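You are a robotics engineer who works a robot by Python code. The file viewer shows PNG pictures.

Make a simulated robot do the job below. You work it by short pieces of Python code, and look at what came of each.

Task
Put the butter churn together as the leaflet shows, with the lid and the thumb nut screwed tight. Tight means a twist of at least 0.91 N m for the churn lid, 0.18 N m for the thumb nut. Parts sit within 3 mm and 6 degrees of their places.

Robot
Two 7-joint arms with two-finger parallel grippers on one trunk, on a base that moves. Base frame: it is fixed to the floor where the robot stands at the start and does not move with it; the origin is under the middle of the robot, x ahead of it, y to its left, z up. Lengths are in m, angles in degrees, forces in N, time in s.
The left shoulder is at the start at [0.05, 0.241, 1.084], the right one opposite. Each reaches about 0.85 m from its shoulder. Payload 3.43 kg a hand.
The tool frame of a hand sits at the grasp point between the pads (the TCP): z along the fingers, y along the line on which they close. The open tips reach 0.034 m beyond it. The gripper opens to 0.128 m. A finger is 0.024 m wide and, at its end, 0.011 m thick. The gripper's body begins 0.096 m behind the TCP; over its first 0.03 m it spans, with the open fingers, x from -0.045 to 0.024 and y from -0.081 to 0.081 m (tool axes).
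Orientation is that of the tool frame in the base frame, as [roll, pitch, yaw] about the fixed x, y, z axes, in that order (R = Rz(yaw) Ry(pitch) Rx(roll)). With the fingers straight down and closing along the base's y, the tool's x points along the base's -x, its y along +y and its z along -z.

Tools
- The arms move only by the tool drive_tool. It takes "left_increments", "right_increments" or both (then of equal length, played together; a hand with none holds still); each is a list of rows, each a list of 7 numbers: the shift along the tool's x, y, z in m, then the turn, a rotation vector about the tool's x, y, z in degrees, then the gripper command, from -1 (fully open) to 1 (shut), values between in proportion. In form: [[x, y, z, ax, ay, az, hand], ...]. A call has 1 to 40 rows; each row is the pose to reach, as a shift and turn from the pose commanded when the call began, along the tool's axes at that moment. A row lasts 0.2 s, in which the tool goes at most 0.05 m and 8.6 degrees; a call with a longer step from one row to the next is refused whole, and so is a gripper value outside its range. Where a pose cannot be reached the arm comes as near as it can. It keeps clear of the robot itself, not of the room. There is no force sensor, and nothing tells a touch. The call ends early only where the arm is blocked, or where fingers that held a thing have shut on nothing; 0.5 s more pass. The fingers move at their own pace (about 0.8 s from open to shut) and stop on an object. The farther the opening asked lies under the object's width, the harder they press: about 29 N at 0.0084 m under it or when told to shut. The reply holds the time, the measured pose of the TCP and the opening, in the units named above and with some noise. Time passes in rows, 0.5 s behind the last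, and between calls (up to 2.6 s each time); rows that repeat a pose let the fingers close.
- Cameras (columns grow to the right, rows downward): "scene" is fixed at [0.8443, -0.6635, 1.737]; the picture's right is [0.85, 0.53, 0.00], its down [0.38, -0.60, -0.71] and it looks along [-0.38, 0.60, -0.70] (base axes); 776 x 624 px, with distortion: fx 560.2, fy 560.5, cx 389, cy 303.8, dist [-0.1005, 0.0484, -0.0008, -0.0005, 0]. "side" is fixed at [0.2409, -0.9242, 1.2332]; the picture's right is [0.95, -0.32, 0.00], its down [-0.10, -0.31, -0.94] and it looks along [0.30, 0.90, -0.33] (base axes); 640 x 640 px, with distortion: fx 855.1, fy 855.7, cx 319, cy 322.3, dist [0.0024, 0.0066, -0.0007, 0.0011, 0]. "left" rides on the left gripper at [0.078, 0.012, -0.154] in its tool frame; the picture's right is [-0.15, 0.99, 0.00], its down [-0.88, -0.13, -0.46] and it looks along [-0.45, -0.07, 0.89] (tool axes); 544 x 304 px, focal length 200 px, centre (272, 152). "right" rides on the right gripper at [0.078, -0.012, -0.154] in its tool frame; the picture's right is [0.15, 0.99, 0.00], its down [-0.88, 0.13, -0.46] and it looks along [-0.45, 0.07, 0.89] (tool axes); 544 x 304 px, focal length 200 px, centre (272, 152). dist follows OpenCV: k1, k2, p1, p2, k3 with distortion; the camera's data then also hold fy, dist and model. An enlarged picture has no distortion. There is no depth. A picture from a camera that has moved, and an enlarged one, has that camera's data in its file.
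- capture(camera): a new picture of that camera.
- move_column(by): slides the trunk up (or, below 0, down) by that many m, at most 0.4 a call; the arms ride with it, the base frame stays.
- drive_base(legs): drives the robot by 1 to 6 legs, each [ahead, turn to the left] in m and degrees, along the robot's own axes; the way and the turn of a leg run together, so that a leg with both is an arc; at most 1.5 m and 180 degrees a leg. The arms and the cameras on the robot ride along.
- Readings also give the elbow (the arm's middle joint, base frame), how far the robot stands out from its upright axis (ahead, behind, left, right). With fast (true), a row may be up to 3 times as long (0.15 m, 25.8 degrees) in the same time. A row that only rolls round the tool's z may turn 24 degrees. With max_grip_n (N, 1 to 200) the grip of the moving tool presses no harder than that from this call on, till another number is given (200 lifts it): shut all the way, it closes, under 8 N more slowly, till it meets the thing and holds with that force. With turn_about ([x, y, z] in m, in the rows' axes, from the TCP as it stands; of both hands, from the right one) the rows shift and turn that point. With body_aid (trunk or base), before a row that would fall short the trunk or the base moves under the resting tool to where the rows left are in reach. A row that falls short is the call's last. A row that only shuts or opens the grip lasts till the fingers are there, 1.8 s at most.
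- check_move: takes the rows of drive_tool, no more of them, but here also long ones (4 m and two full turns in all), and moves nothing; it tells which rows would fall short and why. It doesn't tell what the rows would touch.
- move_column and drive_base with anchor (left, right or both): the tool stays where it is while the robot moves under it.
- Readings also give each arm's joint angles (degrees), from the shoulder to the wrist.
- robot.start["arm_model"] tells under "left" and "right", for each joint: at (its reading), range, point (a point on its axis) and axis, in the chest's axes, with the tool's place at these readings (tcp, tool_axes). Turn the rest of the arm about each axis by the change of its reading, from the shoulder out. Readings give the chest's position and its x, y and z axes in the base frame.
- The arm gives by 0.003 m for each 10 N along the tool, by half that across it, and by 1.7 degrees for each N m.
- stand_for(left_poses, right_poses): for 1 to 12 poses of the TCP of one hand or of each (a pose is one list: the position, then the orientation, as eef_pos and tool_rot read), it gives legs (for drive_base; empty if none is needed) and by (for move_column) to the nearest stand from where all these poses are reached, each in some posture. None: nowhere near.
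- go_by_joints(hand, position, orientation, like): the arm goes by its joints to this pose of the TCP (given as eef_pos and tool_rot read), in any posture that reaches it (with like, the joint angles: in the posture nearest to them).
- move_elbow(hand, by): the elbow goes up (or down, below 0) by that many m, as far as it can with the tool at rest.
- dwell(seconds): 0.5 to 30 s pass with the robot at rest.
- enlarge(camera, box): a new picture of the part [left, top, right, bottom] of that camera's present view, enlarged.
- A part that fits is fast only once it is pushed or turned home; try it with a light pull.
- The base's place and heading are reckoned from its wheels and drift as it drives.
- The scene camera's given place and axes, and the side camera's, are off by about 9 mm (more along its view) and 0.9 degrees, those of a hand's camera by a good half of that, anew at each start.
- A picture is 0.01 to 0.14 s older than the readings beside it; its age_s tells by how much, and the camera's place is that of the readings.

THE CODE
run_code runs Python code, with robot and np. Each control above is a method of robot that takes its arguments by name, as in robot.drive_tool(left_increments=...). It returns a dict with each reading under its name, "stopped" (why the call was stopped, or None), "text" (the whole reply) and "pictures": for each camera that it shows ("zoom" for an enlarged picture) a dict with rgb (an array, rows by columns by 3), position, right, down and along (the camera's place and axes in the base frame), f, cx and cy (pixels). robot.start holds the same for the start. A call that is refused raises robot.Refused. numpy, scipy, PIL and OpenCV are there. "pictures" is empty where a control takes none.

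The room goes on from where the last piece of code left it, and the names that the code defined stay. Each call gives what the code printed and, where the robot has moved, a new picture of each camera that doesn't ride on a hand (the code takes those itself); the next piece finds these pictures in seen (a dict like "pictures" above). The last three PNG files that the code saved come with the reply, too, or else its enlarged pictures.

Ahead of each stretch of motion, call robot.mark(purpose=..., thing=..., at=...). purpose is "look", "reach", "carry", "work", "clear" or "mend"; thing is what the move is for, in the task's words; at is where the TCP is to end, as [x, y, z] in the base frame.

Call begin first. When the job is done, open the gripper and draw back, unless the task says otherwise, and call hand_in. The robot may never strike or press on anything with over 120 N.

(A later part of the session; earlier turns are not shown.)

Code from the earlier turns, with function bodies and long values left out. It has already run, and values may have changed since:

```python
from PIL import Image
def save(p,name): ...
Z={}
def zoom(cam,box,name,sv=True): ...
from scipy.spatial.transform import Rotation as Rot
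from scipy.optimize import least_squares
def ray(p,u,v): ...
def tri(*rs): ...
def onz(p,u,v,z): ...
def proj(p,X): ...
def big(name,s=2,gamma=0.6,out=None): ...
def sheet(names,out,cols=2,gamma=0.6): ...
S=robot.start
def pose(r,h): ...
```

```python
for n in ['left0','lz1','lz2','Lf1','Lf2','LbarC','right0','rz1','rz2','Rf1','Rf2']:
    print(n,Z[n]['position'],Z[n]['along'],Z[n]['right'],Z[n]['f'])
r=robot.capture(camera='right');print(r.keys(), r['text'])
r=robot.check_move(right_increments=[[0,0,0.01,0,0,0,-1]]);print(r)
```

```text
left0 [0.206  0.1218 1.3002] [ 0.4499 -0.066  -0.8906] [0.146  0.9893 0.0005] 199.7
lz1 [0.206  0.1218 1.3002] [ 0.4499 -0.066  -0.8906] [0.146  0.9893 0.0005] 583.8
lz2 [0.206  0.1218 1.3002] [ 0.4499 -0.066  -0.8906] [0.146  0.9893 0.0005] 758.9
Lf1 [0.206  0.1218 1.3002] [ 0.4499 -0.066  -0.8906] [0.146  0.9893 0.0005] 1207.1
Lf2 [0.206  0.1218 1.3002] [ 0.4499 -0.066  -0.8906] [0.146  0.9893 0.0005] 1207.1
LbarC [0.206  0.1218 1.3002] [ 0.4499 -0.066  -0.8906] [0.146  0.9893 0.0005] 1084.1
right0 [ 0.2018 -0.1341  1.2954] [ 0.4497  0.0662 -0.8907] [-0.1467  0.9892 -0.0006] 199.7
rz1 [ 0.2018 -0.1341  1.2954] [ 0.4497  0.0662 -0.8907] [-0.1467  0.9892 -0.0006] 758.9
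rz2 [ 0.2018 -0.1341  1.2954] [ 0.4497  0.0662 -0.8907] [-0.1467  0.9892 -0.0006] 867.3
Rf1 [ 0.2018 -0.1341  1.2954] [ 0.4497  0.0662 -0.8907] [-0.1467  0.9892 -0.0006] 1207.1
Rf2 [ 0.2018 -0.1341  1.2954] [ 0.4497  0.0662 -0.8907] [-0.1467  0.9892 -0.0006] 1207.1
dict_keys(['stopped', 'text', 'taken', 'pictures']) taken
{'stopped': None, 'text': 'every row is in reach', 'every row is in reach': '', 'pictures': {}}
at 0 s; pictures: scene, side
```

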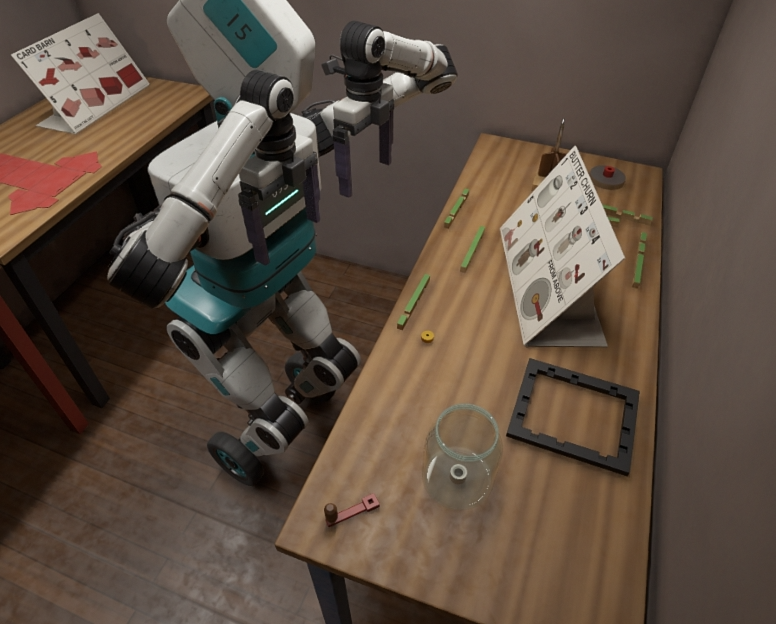

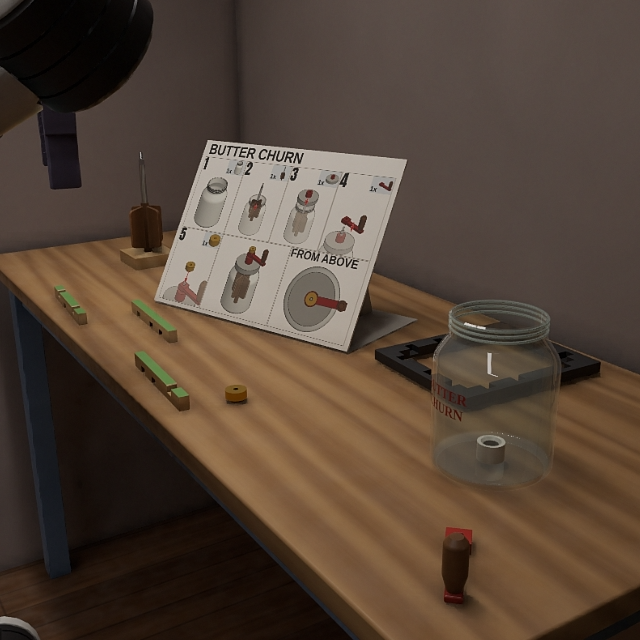

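```python
zoom('side',[145,130,415,360],'leaf_side',False)
CAM={}
for n in Z:
    CAM[n]='side' if n.endswith('side') or n=='l5' else 'scene' if n.endswith('scene') else 'left' if n[0] in 'lL' else 'right'
def zoom(cam,box,name,sv=True):
    r=robot.enlarge(camera=cam,box=[int(round(b)) for b in box]); p=r['pictures']['zoom']; Z[name]=p; CAM[name]=cam
    if sv: save(p,name+'.png')
    return p
OBS=[]
def ob(pic,**kw):
    for k,v in kw.items(): OBS.append((pic,k,np.array(v,float)))
ob('barA_scene',A1=(218,466),A2=(259,477),A3=(424,103),A4=(462,113))
ob('barAB_side',A1=(387,529),A2=(438,517),A3=(169,309),A4=(214,300),B1=(336,203),B2=(378,195),B3=(154,53),B4=(191,47))
ob('lz2',A1=(167,125),A2=(173,142),A3=(420,47),A4=(423,66),nut=(196,215))
ob('rz1',A3=(432,85),A4=(429,101),B1=(491,172),B2=(486,187))
ob('Rf2',A1=(182,128),A2=(181,154),nut=(157.5,270))
ob('barBC_scene',B1=(327,542),B2=(360,549),B3=(450,290),B4=(481,296),C1=(224,267),C2=(254,274),C3=(354,56),C4=(382,61),LBL=(573,305))
ob('lz1',B3=(194,115),B4=(193,130),LBL=(217,152))
ob('RbarC',B3=(177,233),B4=(167,255),C1=(213,60),C2=(202,86))
ob('barC_side',C1=(336,372),C2=(385,363),C3=(198,211),C4=(243,205))
ob('LbarC',C1=(49,195),C2=(49,225),C3=(510,56),C4=(506,89))
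ob('nut_side',nut=(326.5,271));ob('nut_scene',nut=(410,314.5))
ob('jar_side',sock=(293,460));ob('jar_scene',sock=(353,396));ob('Ljar',sock=(229.5,152))
ob('crank_side',H1=(250,103),H2=(407,118),hand=(311,160));ob('crank_scene',H1=(572,178),H2=(615,264),hand=(237,291),Hc=(547,242),H3=(481,220),H4=(521,309))
ob('rz2',H1=(300,205),H2=(283,226),Hc=(276.5,208),H3=(270,188),H4=(254,210))
ob('dash_side',tip=(250,37));ob('dash_scene',tip=(294.5,89),LTL=(357,237))
ob('leaf_side',LTL=(149,71),LTR=(619,117),LBL=(22,451))
ob('leafR_scene',LTR=(408,390));ob('frame_scene',LBR=(159,42),foot=(520,49),F1=(184,97),F2=(626,594))
ob('frameL_side',LBR=(59,402),foot=(405,242),F1=(197,392));ob('frameR_side',F2=(469,302));ob('Lleaf',LBR=(80,106))
# known points
KN=[]
R0=np.diag([-1.,1,-1])
TL=np.array([0.2847,0.1091,1.1464]);TR=np.array([0.2789,-0.1228,1.1425])
def fp(t,R,sx,sy,g=0.064,w=0.0118): return t+R@np.array([sx*w,sy*g,0.034])
for pic,t,sx,sy,uv in [('Lf1',TL,-1,-1,(313,217)),('Lf1',TL,1,-1,(274,92)),('Lf2',TL,-1,1,(207,203)),('Lf2',TL,1,1,(209,68)),
  ('Rf1',TR,-1,-1,(284,209)),('Rf1',TR,1,-1,(280,72)),('Rf2',TR,-1,1,(200,196)),('Rf2',TR,1,1,(239,74)),
  ('fr_scene',TR,-1,1,(557,333)),('fr_scene',TR,1,1,(505,309)),('fr_scene',TR,-1,-1,(311,541)),
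  ('fl_scene',TL,-1,1,(523,376)),('fl_scene',TL,1,1,(470,358)),('fl_scene',TL,-1,-1,(317,546)),('f_side',TR,1,1,(192,412))]:
    KN.append((pic,fp(t,R0,sx,sy),np.array(uv,float)))
KN.append(('f_side',fp(TR,R0,0,-1,0.072),np.array([325,543.])))
def corr(p,d):
    q=dict(p); M=np.stack([p['right'],p['down'],p['along']],1).astype(float)
    u,_,vt=np.linalg.svd(M);M=u@vt
    q['position']=np.array(p['position'])+M@d[:3]
    M2=M@Rot.from_rotvec(d[3:]).as_matrix()
    q['right'],q['down'],q['along']=M2.T
    return q
cams=['scene','side','left','right']
D={c:np.zeros(6) for c in cams}
def bundle():
    names=sorted({o[1] for o in OBS})
    X0=[tri(*[ray(corr(Z[p],D[CAM[p]]),*uv) for p,k,uv in OBS if k==n])[0] for n in names]
    def res(x,show=False):
        d={c:x[6*i:6*i+6] for i,c in enumerate(cams)}
        P={n:x[24+3*i:27+3*i] for i,n in enumerate(names)}
        C={p:corr(Z[p],d[CAM[p]]) for p in {o[0] for o in OBS}|{k[0] for k in KN}}
        out=[]
        for p,k,uv in OBS:
            e=proj(C[p],P[k])[0]-uv; out+=list(e/1.2)
            if show and np.abs(e).max()>1.5: print(p,k,e)
        for p,X,uv in KN:
            e=proj(C[p],X)[0]-uv; s=np.hypot(1.5,0.0005*C[p]['f']/np.linalg.norm(X-C[p]['position'])); out+=list(e/s)
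            if show: print(p,'known',e,round(s,1))
        for c in cams:
            k=1 if c in('scene','side') else .55
            out+=list(d[c]/(k*np.array([.006,.006,.01,.01,.01,.01])))
        zs=np.array([P[a+b][2] for a in 'ABC' for b in '1234']); out+=list((zs-zs.mean())/0.0003)
        zs=np.array([P[a][2] for a in ['H1','H2','H3','H4','Hc']]); out+=list((zs-zs.mean())/0.0005)
        out+=[(P['F1'][2]-P['F2'][2])/.0003,(P['LTL'][2]-P['LTR'][2])/.0003,(P['LBL'][2]-P['LBR'][2])/.0003]
        return np.array(out)
    s=least_squares(res,np.concatenate([D[c] for c in cams]+X0),x_scale=0.01)
    res(s.x,True)
    cov=np.linalg.inv(s.jac.T@s.jac);sd=np.sqrt(np.diag(cov))
    for i,c in enumerate(cams): D[c]=s.x[6*i:6*i+6];print(c,D[c][:3],np.degrees(D[c][3:]))
    P={n:s.x[24+3*i:27+3*i] for i,n in enumerate(names)}
    for i,n in enumerate(names): print(n,P[n],sd[24+3*i:27+3*i])
    return P
PT=bundle()
def C(n): return corr(Z[n],D[CAM[n]])
```

```text
lz2 A1 [-1.6213  0.361 ]
Rf2 A1 [ 1.6802 -0.1941]
Lf1 known [2.138  0.1613] 3.2
Lf1 known [-0.0721 -3.7348] 3.3
Lf2 known [-0.281   4.0549] 3.3
Lf2 known [-0.9128 -1.3097] 3.4
Rf1 known [0.0315 1.0754] 3.3
Rf1 known [ 3.0758 -1.9433] 3.4
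Rf2 known [-4.1178  3.4323] 3.2
Rf2 known [-2.3077 -2.9993] 3.3
fr_scene known [-0.9148  2.5809] 2.0
fr_scene known [-1.2852  4.1261] 2.0
fr_scene known [ 1.5673 -3.2405] 2.1
fl_scene known [-0.5206 -1.5198] 2.0
fl_scene known [-0.94   -2.5529] 2.0
fl_scene known [ 2.0236 -2.1566] 2.1
f_side known [ 2.6062 -0.4818] 3.2
f_side known [-1.9326  0.5132] 3.7
scene [-0.0037  0.0043 -0.0048] [-1.022  -0.4799 -0.7015]
side [0.0033 0.0003 0.0057] [0.0808 0.3807 0.6885]
left [-0.0024  0.      0.0095] [-0.1073  0.1777 -0.0902]
right [-0.0009  0.0026  0.0052] [-0.4061  0.0213  0.3074]
A1 [0.3981 0.0527 0.8003] [0.0007 0.0006 0.0009]
A2 [0.4113 0.0555 0.8003] [0.0007 0.0007 0.0009]
A3 [0.3677 0.2285 0.8003] [0.0008 0.0009 0.0009]
A4 [0.3808 0.2311 0.8003] [0.0008 0.0009 0.0009]
B1 [0.4284 0.3021 0.8003] [0.0009 0.0011 0.001 ]
B2 [0.4417 0.3051 0.8003] [0.0009 0.0011 0.001 ]
B3 [0.3962 0.477  0.8003] [0.001  0.0014 0.001 ]
B4 [0.4093 0.4799 0.8003] [0.001  0.0014 0.001 ]
C1 [0.3062 0.4367 0.8002] [0.0009 0.0012 0.001 ]
C2 [0.3194 0.4394 0.8003] [0.0009 0.0013 0.001 ]
C3 [0.2786 0.6117 0.8004] [0.0012 0.0018 0.001 ]
C4 [0.2916 0.6149 0.8003] [0.0012 0.0018 0.001 ]
F1 [0.691  0.1245 0.7986] [0.0012 0.0012 0.0014]
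F2 [ 0.9587 -0.026   0.7985] [0.0019 0.0013 0.0014]
H1 [ 0.58   -0.3095  0.7927] [0.0011 0.0009 0.001 ]
H2 [ 0.6003 -0.3216  0.7929] [0.0011 0.001  0.001 ]
H3 [ 0.5682 -0.3297  0.7927] [0.0011 0.001  0.0011]
H4 [ 0.5881 -0.342   0.7927] [0.0012 0.001  0.0011]
Hc [ 0.5841 -0.3257  0.7928] [0.0011 0.001  0.0011]
LBL [0.4393 0.5147 0.7855] [0.0011 0.0016 0.0012]
LBR [0.6631 0.1626 0.7856] [0.0011 0.0011 0.0012]
LTL [0.5653 0.5945 1.0444] [0.0012 0.0021 0.0012]
LTR [0.7889 0.2441 1.0444] [0.0013 0.0015 0.0012]
foot [0.8246 0.2655 0.7831] [0.0015 0.0017 0.0016]
hand [ 0.5462 -0.3888  0.8387] [0.0011 0.001  0.0009]
nut [0.4728 0.062  0.7968] [0.0008 0.0007 0.001 ]
sock [ 0.6901 -0.1987  0.8092] [0.0013 0.001  0.0012]
tip [0.4727 0.792  1.0024] [0.0013 0.0025 0.0011]
at 0 s; pictures: 042_zoom.png
```

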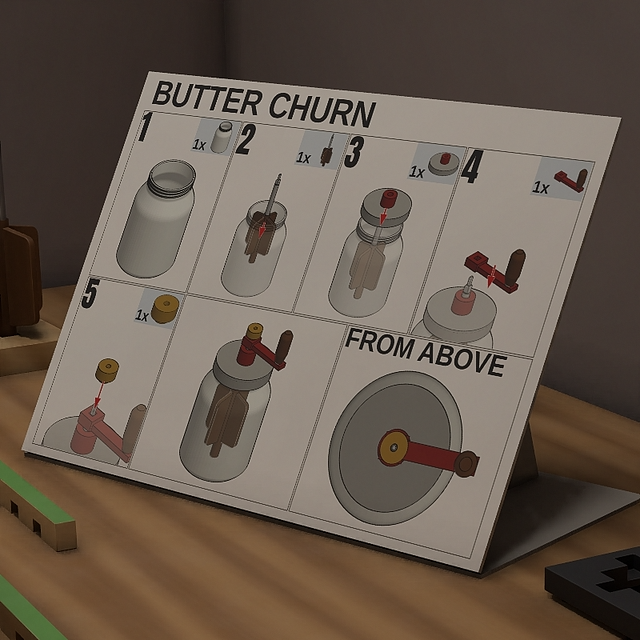

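```python
def rz(n,u,v,ax):
    o,d=ray(C(n),u,v); t=((np.array(ax[:2])-o[:2])@d[:2])/(d[:2]@d[:2]); X=o+t*d
    e=X[:2]-ax[:2]; s=d[1]*e[0]-d[0]*e[1]
    return round(float(np.sign(s)*np.linalg.norm(e)),4),round(float(X[2]),4)
print('table',rz('barAB_side',391,596,PT['A1']),rz('barAB_side',442,585,PT['A2']),rz('barC_side',391,428,PT['C2']),rz('crank_scene',614,288,PT['H2']))
print('jar')
for uv in [(166,70),(473,90),(163,100),(470,125),(165,135),(465,148),(119,195),(505,220),(110,380),(495,400),(107,510),(483,530),(249,458),(337,463)]:
    print(uv,rz('jar_side',*uv,PT['sock']))
for uv in [(237,170),(556,200),(166,400),(579,290),(311,396),(396,396),(321,396),(386,396),(330,398),(377,398)]:
    print(uv,rz('jar_scene',*uv,PT['sock']))
zoom('side',[122,143,166,187],'dtop_side',False);big('dtop_side',1,.5)
zoom('side',[110,205,180,275],'dbot_side',False);big('dbot_side',1,.5)
zoom('scene',[540,112,585,152],'dtop_scene',False);big('dtop_scene',1,.5)
```

```text
table (-0.0003, 0.7818) (0.0001, 0.7815) (-0.0001, 0.7813) (-0.0004, 0.7803)
jar
(166, 70) (-0.0502, 0.9519)
(473, 90) (0.0505, 0.9512)
(163, 100) (-0.0508, 0.9411)
(470, 125) (0.0504, 0.9389)
(165, 135) (-0.0496, 0.9285)
(465, 148) (0.0494, 0.9307)
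(119, 195) (-0.0644, 0.9063)
(505, 220) (0.0642, 0.9068)
(110, 380) (-0.0651, 0.8364)
(495, 400) (0.0662, 0.841)
(107, 510) (-0.0645, 0.7851)
(483, 530) (0.0661, 0.7911)
(249, 458) (-0.0154, 0.8084)
(337, 463) (0.015, 0.8095)
(237, 170) (-0.0494, 0.9445)
(556, 200) (0.0495, 0.9689)
(166, 400) (-0.0649, 0.7898)
(579, 290) (0.0636, 0.9262)
(311, 396) (-0.0142, 0.8029)
(396, 396) (0.0147, 0.8175)
(321, 396) (-0.0107, 0.8043)
(386, 396) (0.0114, 0.8155)
(330, 398) (-0.0075, 0.8043)
(377, 398) (0.0085, 0.8123)
at 0 s; pictures: dtop_side.png, dbot_side.png, dtop_scene.png
```

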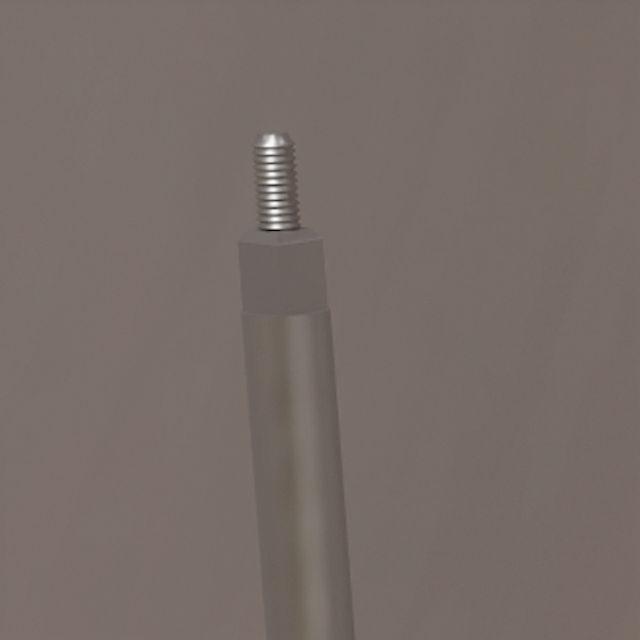

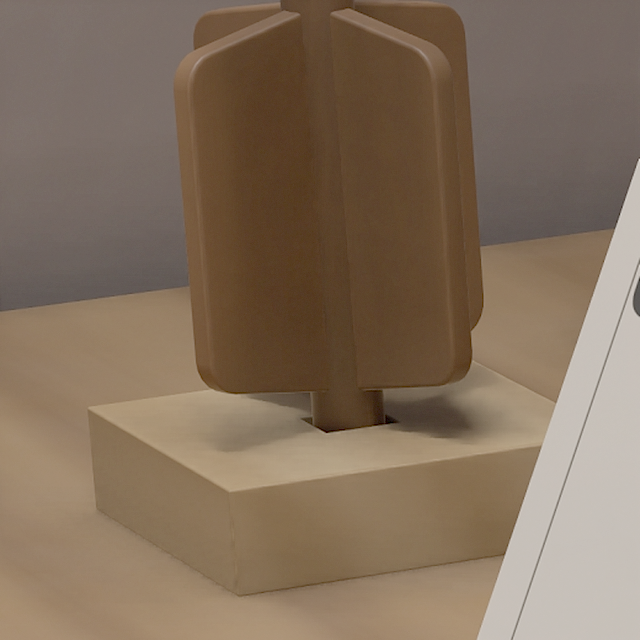

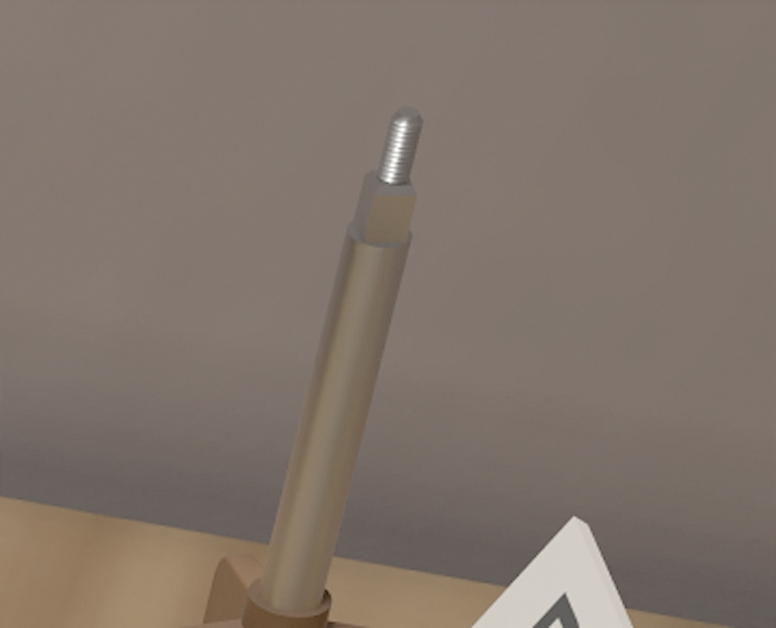

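```python
ax=PT['tip']
for uv in [(272,134),(254,145),(294,145),(258,225),(300,225),(238,240),(323,237),(243,310),(330,308),(266,635),(353,635)]:
    print(uv,rz('dtop_side',*uv,ax))
for uv in [(249,285),(288,284)]: print(uv,rz('dash_side',*uv,ax))
for uv in [(311,400),(383,398),(304,419),(398,422),(320,10),(345,370),(175,75),(483,300)]: print(uv,rz('dbot_side',*uv,ax))
TZ=0.781
print('block',onz(C('dbot_side'),239,594,TZ),onz(C('dbot_side'),97,509,TZ),onz(C('dash_scene'),107,492,TZ))
b=onz(C('dbot_side'),239,594,TZ);print(rz('dbot_side',230,491,b))
print(tri(ray(C('dbot_side'),230,491),ray(C('dash_scene'),113,457)),tri(ray(C('dbot_side'),87,407),ray(C('dash_scene'),141,374)))
print('nut')
for uv in [(238,274),(415,268),(242,337),(416,332),(282,370),(378,366),(305,271),(348,271)]: print(uv,rz('nut_side',*uv,PT['nut']))
print('crank')
for uv in [(521,233),(556,215),(573,250),(538,268)]: print(onz(C('crank_scene'),*uv,PT['Hc'][2]))
for uv in [(229,205),(392,212),(221,380),(382,390),(245,480),(352,485)]: print(uv,rz('crank_side',*uv,PT['hand']))
zoom('scene',[582,155,632,197],'lid_scene',False);big('lid_scene',1,.6)
sc=corr(S['pictures']['scene'],D['scene'])
for uv in [(276,545),(481,133),(663,168),(645,620)]: print('tablecorner',onz(sc,*uv,TZ))
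for uv in [(0,262),(211,97),(155,78)]: print('table2',onz(sc,*uv,TZ))
for uv in [(315,255),(405,275),(100,405),(80,432)]: print('floor',onz(sc,*uv,0))
```

```text
(272, 134) (-0.0002, 1.003)
(254, 145) (-0.0027, 1.0017)
(294, 145) (0.0026, 1.0015)
(258, 225) (-0.0029, 0.991)
(300, 225) (0.0026, 0.9908)
(238, 240) (-0.0057, 0.9891)
(323, 237) (0.0055, 0.989)
(243, 310) (-0.0058, 0.9797)
(330, 308) (0.0058, 0.9795)
(266, 635) (-0.0061, 0.9355)
(353, 635) (0.0055, 0.935)
(249, 285) (-0.0079, 0.9034)
(288, 284) (0.0076, 0.903)
(311, 400) (-0.0082, 0.8095)
(383, 398) (0.0075, 0.809)
(304, 419) (-0.01, 0.8053)
(398, 422) (0.0104, 0.8034)
(320, 10) (0.0002, 0.8967)
(345, 370) (-0.0003, 0.8159)
(175, 75) (-0.0319, 0.884)
(483, 300) (0.0309, 0.8301)
block [0.4393 0.7405 0.781 ] [0.4192 0.8247 0.781 ] [0.4387 0.7413 0.781 ]
(-0.0001, 0.804)
(array([0.4387, 0.7384, 0.8047]), [0.0002, 0.0002]) (array([0.4191, 0.8241, 0.8046]), [0.0003, 0.0003])
nut
(238, 274) (-0.014, 0.7971)
(415, 268) (0.0141, 0.7966)
(242, 337) (-0.0138, 0.7862)
(416, 332) (0.0138, 0.7855)
(282, 370) (-0.0077, 0.78)
(378, 366) (0.0076, 0.7798)
(305, 271) (-0.0034, 0.797)
(348, 271) (0.0034, 0.7966)
crank
[ 0.5778 -0.3272  0.7928]
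[ 0.5822 -0.3192  0.7928]
[ 0.5902 -0.324   0.7928]
[ 0.5859 -0.332   0.7928]
(229, 205) (-0.0106, 0.8307)
(392, 212) (0.0111, 0.8319)
(221, 380) (-0.0107, 0.8027)
(382, 390) (0.0111, 0.8037)
(245, 480) (-0.0068, 0.7869)
(352, 485) (0.0078, 0.7878)
tablecorner [ 0.4912 -0.476   0.781 ]
tablecorner [0.1579 0.9689 0.781 ]
tablecorner [0.7477 1.1075 0.781 ]
tablecorner [ 1.0599 -0.2536  0.781 ]
table2 [-0.6132 -0.3295  0.781 ]
table2 [-0.832   0.6606  0.781 ]
table2 [-1.1634  0.6637  0.781 ]
floor [-0.5414  0.8246  0.    ]
floor [-0.1115  0.9398  0.    ]
floor [-0.6915 -0.2927  0.    ]
floor [-0.6555 -0.4096  0.    ]
at 0 s; pictures: lid_scene.png
```

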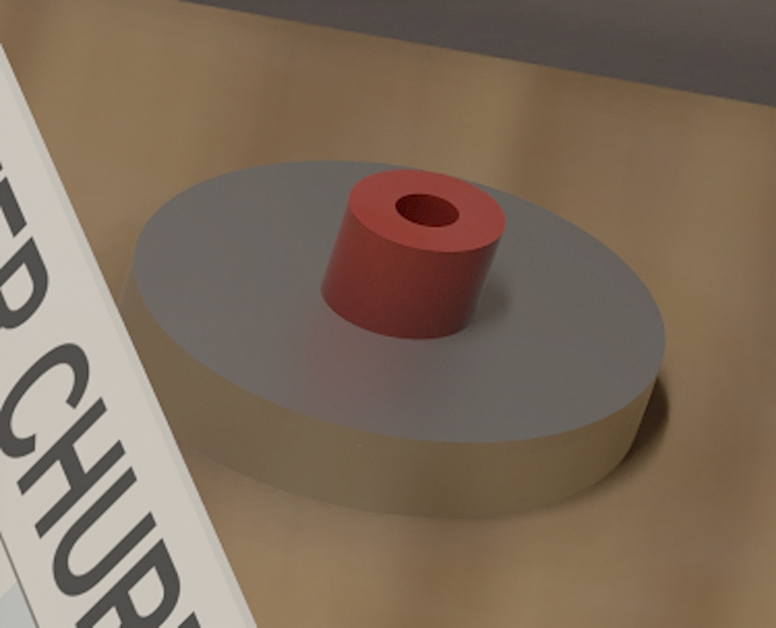

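```python
def circ_res(p,uvs,c,z,r): return [np.linalg.norm(onz(p,u,v,z)[:2]-c)-r for u,v in uvs]
p=C('lid_scene')
bot=[(250,482),(350,507),(450,519),(520,514),(590,491),(620,465)]
top=[(133,265),(160,208),(230,170),(320,160),(560,215),(640,283),(665,335),(640,392),(570,430),(470,442),(370,432),(270,401),(190,356)]
bt=[(348,200),(380,174),(420,170),(480,188),(506,223),(480,247),(440,252),(385,239)];bb=[(322,290),(345,320),(410,339),(460,329)];ho=[(395,208),(425,194),(459,214),(430,227)]
def f(x):
    c=x[:2]
    return circ_res(p,bot,c,TZ,x[2])+circ_res(p,top,c,x[3],x[2])+circ_res(p,bt,c,x[4],x[5])+circ_res(p,bb,c,x[3],x[5])+circ_res(p,ho,c,x[4],x[6])
s=least_squares(f,[0.62,0.85,0.055,0.8,0.83,0.016,0.007]);print(s.x,np.abs(s.fun).max())
LID=s.x.copy()
# square orientation of the dasher
zsq=0.989
for uv in [(238,240),(279,246),(323,237)]: print(onz(C('dtop_side'),*uv,zsq)-ax, rz('dtop_side',*uv,ax))
for uv in [(365,174),(373,195),(416,192),(408,172)]: print(onz(C('dtop_scene'),*uv,zsq)-ax)
zoom('side',[420,295,490,365],'jarL_side',False);zoom('side',[505,295,575,365],'jarR_side',False);sheet(['jarL_side','jarR_side'],'s1')
zoom('side',[322,205,372,255],'l4_side',False);zoom('side',[225,235,275,285],'l6_side',False);sheet(['l4_side','l6_side'],'s2')
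```

```text
[0.6266 0.848  0.052  0.8477 0.8678 0.0152 0.0064] 0.03409530754121441
[-0.0056  0.0012 -0.0134] (-0.0057, 0.9891)
[-0.0013 -0.0066 -0.0134] (-0.0004, 0.9881)
[ 0.0055 -0.0005 -0.0134] (0.0055, 0.989)
[-0.0056  0.0021 -0.0134]
[-0.0015 -0.0047 -0.0134]
[ 0.0048  0.0008 -0.0134]
[ 0.0008  0.0073 -0.0134]
at 0 s; pictures: s1.png, s2.png
```

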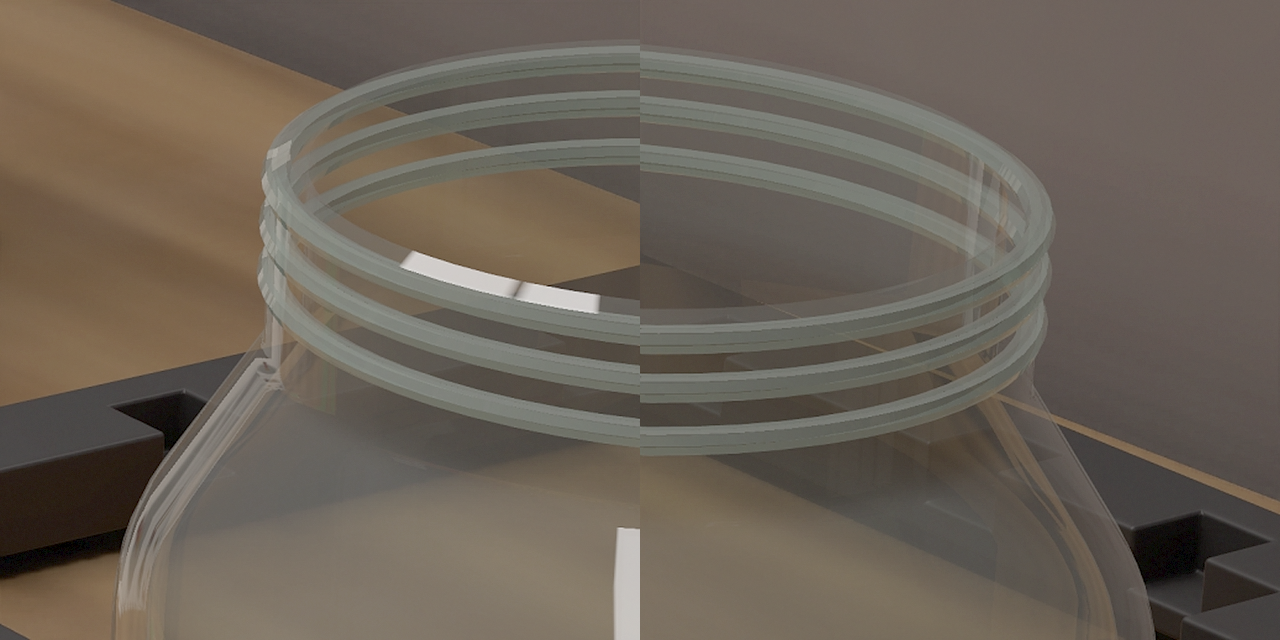

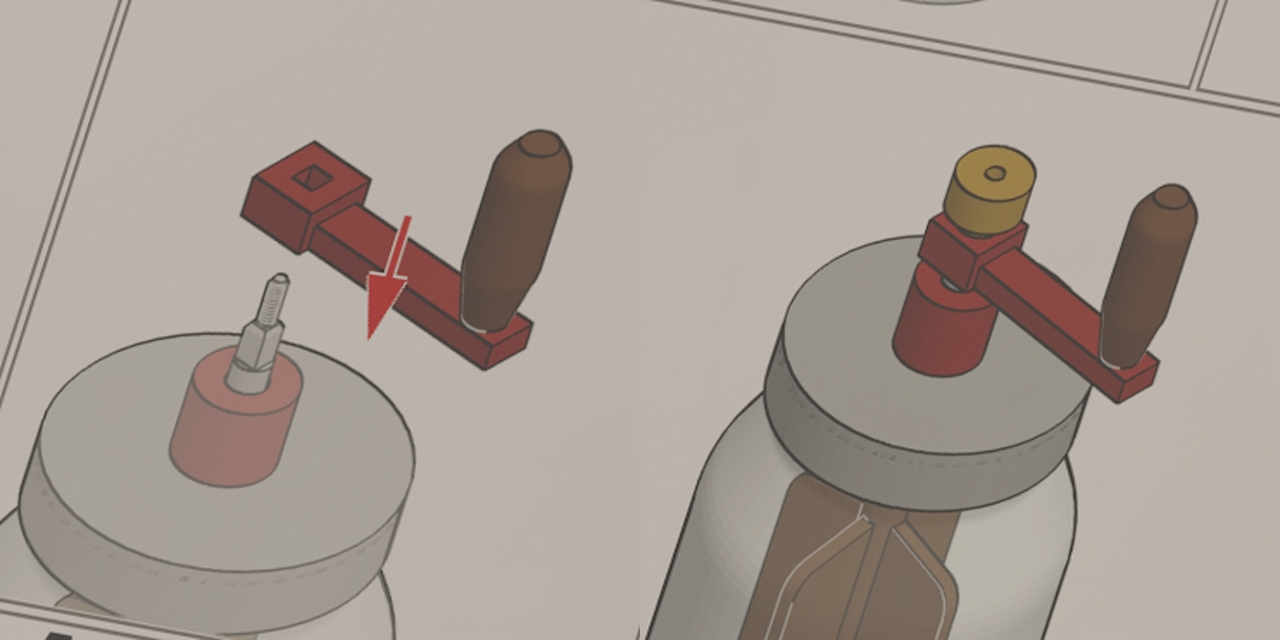

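```python
c0=onz(p,398,300,0.8);print(c0)
s=least_squares(f,[c0[0],c0[1],0.055,0.8,0.825,0.016,0.007],x_scale=0.001);print(s.x,np.abs(s.fun).max())
LID=s.x.copy()
for uv in [(266,150),(262,185),(259,228),(257,275),(265,330),(263,345),(215,410),(160,480),(130,535),(118,590),(114,635)]: print(uv,rz('jarL_side',*uv,PT['sock']))
for uv in [(1055,225),(1052,272),(1048,320),(1033,375),(1070,450),(1110,520),(1140,580),(1150,635)]: print(uv,rz('jarR_side',uv[0]-640,uv[1],PT['sock']))
# rim top
print(rz('jarL_side',635,39,PT['sock']),rz('jarL_side',635,318,PT['sock']),rz('jarL_side',635,300,PT['sock']))
```

```text
[0.6127 0.9282 0.8   ]
[0.6124 0.9293 0.0543 0.7999 0.821  0.0158 0.0065] 0.0012365204186186377
(266, 150) (-0.0505, 0.9535)
(262, 185) (-0.0508, 0.9494)
(259, 228) (-0.051, 0.9443)
(257, 275) (-0.051, 0.9387)
(265, 330) (-0.0498, 0.9321)
(263, 345) (-0.05, 0.9303)
(215, 410) (-0.055, 0.9223)
(160, 480) (-0.0609, 0.9137)
(130, 535) (-0.0641, 0.9069)
(118, 590) (-0.0652, 0.9001)
(114, 635) (-0.0655, 0.8945)
(1055, 225) (0.0506, 0.9511)
(1052, 272) (0.0507, 0.9456)
(1048, 320) (0.0507, 0.94)
(1033, 375) (0.0496, 0.9334)
(1070, 450) (0.0542, 0.9251)
(1110, 520) (0.0591, 0.9174)
(1140, 580) (0.0629, 0.9107)
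(1150, 635) (0.0645, 0.9043)
(-0.0106, 0.9681) (-0.0088, 0.9353) (-0.0089, 0.9374)
at 0 s; pictures: none, as the robot has not moved
```

```python
def symm(p,a,b):
    def f(x): return np.r_[proj(p,[x[0],-x[1],x[2]])[0]-a,proj(p,[x[0],x[1],x[2]])[0]-b]
    s=least_squares(f,[0.15,0.05,0.9]);return s.x,s.fun
p=C('fr_scene')
print('led',symm(p,(290,286),(456,161)));print('slot',symm(p,(344,572),(464,468)))
AM=S['arm_model']
def fk(h,q):
    m=AM[h];R=np.eye(3);t=np.zeros(3);pts=[]
    for i in range(7):
        a=np.array(m['axis'][i]);a=a/np.linalg.norm(a);p=np.array(m['point'][i])
        pts.append(R@p+t)
        Ri=Rot.from_rotvec(a*np.radians(q[i]-m['at'][i])).as_matrix()
        t=t+R@(p-Ri@p);R=R@Ri
    return R@np.array(m['tcp'])+t,R@np.array(m['tool_axes']).T,pts
def Rz(a): return Rot.from_euler('z',a,degrees=True).as_matrix()
def Rt(yaw,dip=90,flip=False):
    # fingers point to heading yaw, dip degrees below level; camera below/behind unless flip
    R=Rz(yaw)@Rot.from_euler('y',-(90-dip),degrees=True).as_matrix()@R0
    return R@Rz(180) if flip else R
def ik(h,t,R,stand,q0=None):
    c=np.array([stand[0],stand[1],stand[3]]);B=Rz(stand[2]);tl=B.T@(np.array(t)-c);Rl=B.T@R
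    rg=np.array(AM[h]['range']);q0=np.clip(np.array(AM[h]['at'] if q0 is None else q0,float),rg[:,0]+1,rg[:,1]-1)
    def f(q):
        a,b,_=fk(h,q);return np.r_[(a-tl)*1000,Rot.from_matrix(b.T@Rl).as_rotvec()*300,(q-q0)*0.01]
    s=least_squares(f,q0,bounds=(rg[:,0],rg[:,1]))
    return s.x.round(0),round(np.linalg.norm(s.fun[:6]),1),(B@fk(h,s.x)[2][3]+c).round(3)
def eul(R): return Rot.from_matrix(R).as_euler('xyz',degrees=True)
J=PT['sock'][:2].copy()
st=(0.14,0.07,-3,1.084)
Lp=[([0.4727,0.792,0.96],Rt(60,35)),([0.4727,0.792,1.26],Rt(50,35)),([0.70,0.35,1.27],Rt(5,35)),([*J,1.17],Rt(-48,35)),([*J,0.965],Rt(-48,35)),
 ([0.60,0.91,0.83],Rt(57,35)),([0.58,0.85,1.12],Rt(57,35)),([*J,0.98],Rt(-48,35)),([*J,0.923],Rt(-55,0))]
Rp=[([*J,0.975],Rt(0)),([*J,1.07],Rt(0)),([0.58,-0.33,0.818],Rt(0)),([0.473,0.062,0.82],Rt(0))]
for t,R in Lp: print('L',np.array(t),ik('left',t,R,st))
for t,R in Rp: print('R',np.array(t),ik('right',t,R,st))
print(robot.stand_for(left_poses=[list(map(float,[*t,*eul(R)])) for t,R in Lp],right_poses=[list(map(float,[*t,*eul(R)])) for t,R in Rp])['text'])
zoom('scene',[150,190,400,490],'body_scene')
```

```text
led (array([0.1494, 0.0497, 1.0667]), array([-0.1541, -0.2057,  0.1621,  0.2165]))
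slot (array([0.1382, 0.0403, 0.9065]), array([-0.5334, -0.6288,  0.5538,  0.6529]))
L [0.4727 0.792  0.96  ] (array([  98.,  120.,  -92.,  115., -140.,   68., -115.]), np.float64(0.0), array([0.079, 0.592, 1.064]))
L [0.4727 0.792  1.26  ] (array([ 135.,   86.,  -66.,   84., -137.,  109., -164.]), np.float64(0.0), array([0.24 , 0.615, 1.116]))
L [0.7  0.35 1.27] (array([ 130.,   51.,  -80.,   94., -104.,   93., -133.]), np.float64(0.0), array([0.374, 0.529, 1.22 ]))
L [ 0.6901 -0.1987  1.17  ] (array([ 118.,  -10.,  -86.,   57.,  -92.,   55., -148.]), np.float64(0.0), array([0.464, 0.218, 1.226]))
L [ 0.6901 -0.1987  0.965 ] (array([  99.,   -6.,  -98.,   74., -122.,   43., -124.]), np.float64(0.0), array([0.502, 0.238, 1.13 ]))
L [0.6  0.91 0.83] (array([  82.,   88., -106.,   63., -137.,   31., -106.]), np.float64(0.0), array([0.248, 0.615, 1.074]))
L [0.58 0.85 1.12] (array([ 111.,   91.,  -77.,   79., -134.,   80., -143.]), np.float64(0.0), array([0.231, 0.617, 1.094]))
L [ 0.6901 -0.1987  0.98  ] (array([ 101.,   -6.,  -98.,   74., -119.,   43., -125.]), np.float64(0.0), array([0.5  , 0.239, 1.139]))
L [ 0.6901 -0.1987  0.923 ] (array([  37.,   -8.,  -51.,   78., -164.,   18., -172.]), np.float64(1.1), array([0.393, 0.237, 0.849]))
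R [ 0.6901 -0.1987  0.975 ] (array([ 104.,   33.,  -90.,   68.,  -82.,  101., -148.]), np.float64(0.0), array([ 0.432, -0.339,  1.15 ]))
R [ 0.6901 -0.1987  1.07  ] (array([ 113.,   27.,  -89.,   55.,  -79.,  111., -153.]), np.float64(0.0), array([ 0.433, -0.309,  1.196]))
R [ 0.58  -0.33   0.818] (array([  90.,   66.,  -96.,   97.,  -91.,   85., -151.]), np.float64(0.0), array([ 0.308, -0.455,  1.083]))
R [0.473 0.062 0.82 ] (array([ 91.,  12., -97., 111., -91.,  84., -85.]), np.float64(0.0), array([ 0.481, -0.237,  1.089]))
solution.py:74: UserWarning: Gimbal lock detected. Setting third angle to zero since it is not possible to uniquely determine all angles.
legs: [[0.0, 26.6], [0.1677, 0.0], [0.0, -26.6]]
by: 0.1
at 0 s; pictures: scene, side, body_scene.png
```

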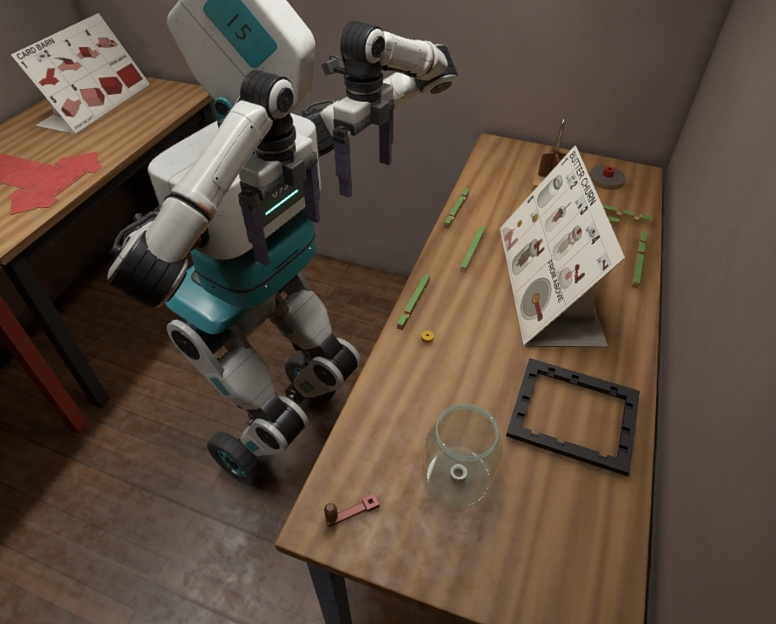

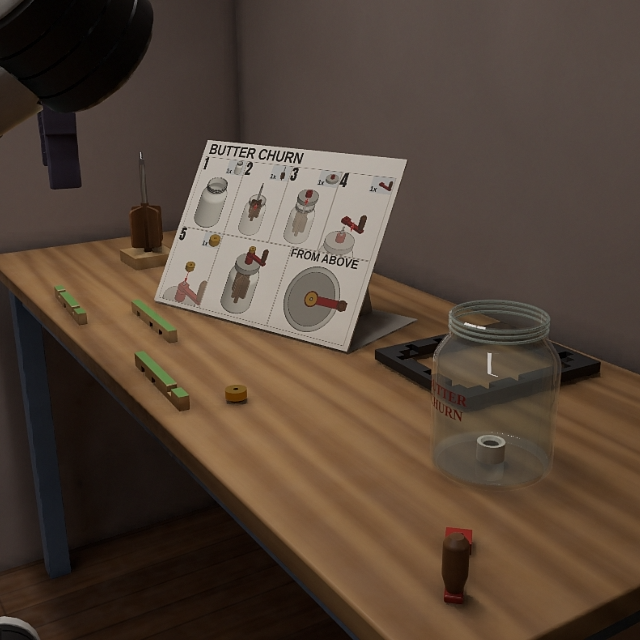

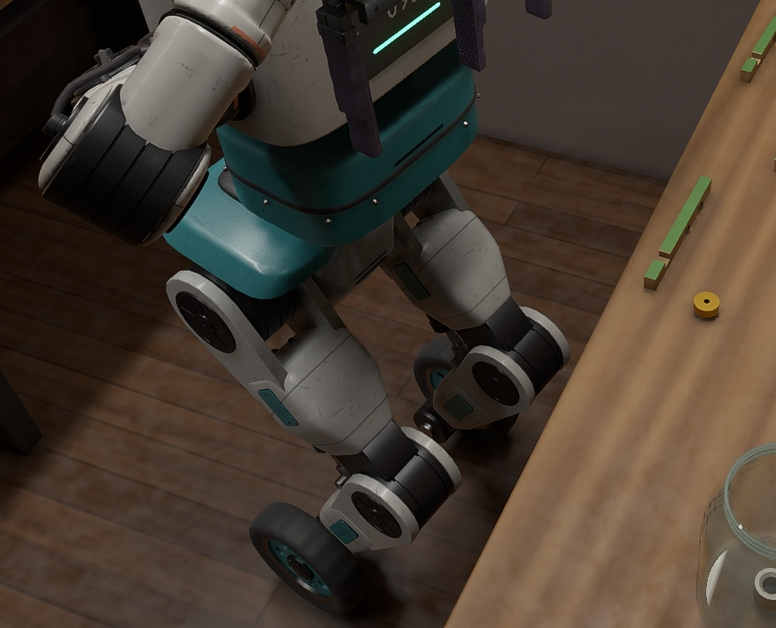

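```python
import warnings;warnings.filterwarnings('ignore')
robot.mark(purpose='reach',thing='dasher',at=[0.4727,0.792,0.965])
r=robot.drive_base(legs=[[0.045,30],[0.08,0],[0.045,-30]]);print(r['text']);LAST=r
```

```text
time_s: 4.1
left_eef_pos: [0.4368, 0.1767, 1.1467]
left_tool_rot: [180.0, 0.0, -179.3]
left_opening: 0.1281
left_joint angles: [122.8, 29.0, -66.9, 105.3, -47.7, 115.2, -87.6]
left_elbow: [0.4308, 0.4421, 1.2442]
right_eef_pos: [0.4326, -0.0559, 1.1423]
right_tool_rot: [180.0, -0.1, -179.4]
right_opening: 0.1279
right_joint angles: [122.7, 31.8, -66.5, 108.0, -46.6, 115.2, -87.5]
right_elbow: [0.4342, -0.3224, 1.2388]
trunk travel left (down, up): [-0.255, 0.146]
robot x, y, heading: [0.1516, 0.0644, 0.6]
stands out: [0.348, 0.28, 0.442, 0.456]
chest position: [0.1538, 0.0637, 1.0835]
chest axes: [[0.9999, 0.0111, 0.0002], [-0.0111, 0.9999, -0.0003], [-0.0002, 0.0003, 1.0]]
at 4 s; pictures: scene, side
```

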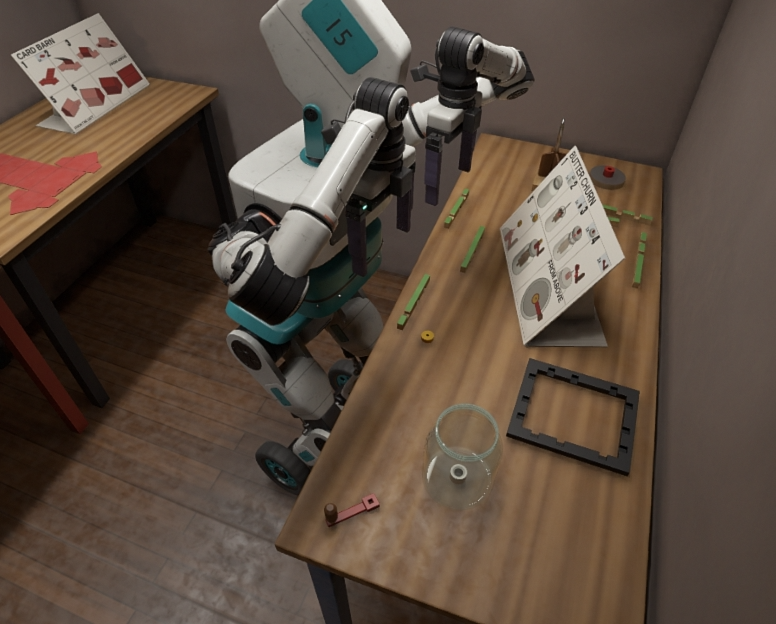

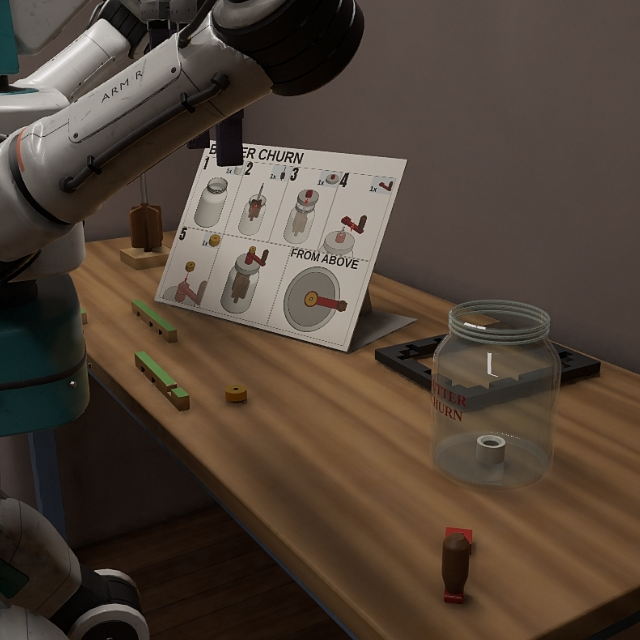

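```python
FULL={}
def full(cam):
    p=robot.capture(camera=cam)['pictures'][cam];FULL[cam]=p;return p
W=dict(R=np.eye(3),t=np.zeros(3))   # world = R*odom + t
def toW(p):
    q=dict(p);q['position']=W['R']@p['position']+W['t']
    for k in('right','down','along'):q[k]=W['R']@p[k]
    return q
OLD=set(Z)
def C(n):
    q=corr(Z[n],D[CAM[n]])
    return toW(q) if CAM[n] in('left','right') and n not in OLD else q
def zat(cam,X,w,name,sv=False):
    p=full(cam);q=corr(p,D[cam]);q=toW(q) if cam in('left','right') else q
    u,v=proj(q,X)[0];H,Wd=p['rgb'].shape[:2];h=w*H/Wd
    u=np.clip(u,w/2,Wd-w/2);v=np.clip(v,h/2,H-h/2)
    zoom(cam,[u-w/2,v-h/2,u+w/2,v+h/2],name,sv);return proj(C(name),X)[0]
for c in('left','right'):
    Z[c+'1']=full(c);CAM[c+'1']=c
    print(c,{k:proj(C(c+'1'),PT[k])[0].round(0).tolist() for k in PT})
sheet(['left1','right1'],'s1',cols=1)
print(zat('left',PT['nut'],90,'a1'),zat('left',PT['sock'],90,'a2'),zat('left',PT['B4'],90,'a3'),zat('right',PT['nut'],90,'a4'),zat('right',PT['sock'],90,'a5'),zat('right',PT['Hc'],90,'a6'))
sheet(['a1','a2','a3','a4','a5','a6'],'s2')
print(zat('scene',pose(LAST,'right')[0],110,'a7'),zat('scene',pose(LAST,'left')[0],110,'a8'))
sheet(['a7','a8'],'s3')
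```

```text
left {'A1': [217.0, 75.0], 'A2': [220.0, 81.0], 'A3': [292.0, 49.0], 'A4': [294.0, 56.0], 'B1': [326.0, 74.0], 'B2': [327.0, 80.0], 'B3': [407.0, 47.0], 'B4': [407.0, 53.0], 'C1': [394.0, -1.0], 'C2': [394.0, 7.0], 'C3': [493.0, -35.0], 'C4': [492.0, -26.0], 'F1': [266.0, 176.0], 'F2': [236.0, 242.0], 'H1': [111.0, 160.0], 'H2': [110.0, 167.0], 'H3': [102.0, 157.0], 'H4': [101.0, 164.0], 'Hc': [106.0, 162.0], 'LBL': [417.0, 65.0], 'LBR': [278.0, 165.0], 'LTL': [573.0, 165.0], 'LTR': [328.0, 277.0], 'foot': [315.0, 202.0], 'hand': [63.0, 161.0], 'nut': [229.0, 106.0], 'sock': [160.0, 190.0], 'tip': [727.0, 74.0]}
right {'A1': [321.0, 75.0], 'A2': [320.0, 81.0], 'A3': [398.0, 73.0], 'A4': [397.0, 79.0], 'B1': [415.0, 104.0], 'B2': [414.0, 110.0], 'B3': [488.0, 102.0], 'B4': [486.0, 107.0], 'C1': [498.0, 59.0], 'C2': [495.0, 66.0], 'C3': [577.0, 59.0], 'C4': [573.0, 66.0], 'F1': [318.0, 181.0], 'F2': [258.0, 237.0], 'H1': [168.0, 125.0], 'H2': [164.0, 131.0], 'H3': [159.0, 119.0], 'H4': [155.0, 126.0], 'Hc': [162.0, 125.0], 'LBL': [485.0, 119.0], 'LBR': [332.0, 172.0], 'LTL': [617.0, 237.0], 'LTR': [383.0, 290.0], 'foot': [347.0, 215.0], 'hand': [122.0, 113.0], 'nut': [316.0, 107.0], 'sock': [208.0, 169.0], 'tip': [721.0, 195.0]}
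[270.0768 151.3523] [270.9059 152.7715] [274.2937 153.5998] [271.8421 152.7877] [273.9142 150.8218] [269.0944 151.7279]
[389.7934 314.3579] [382.8902 316.9287]
at 4 s; pictures: s1.png, s2.png, s3.png
```

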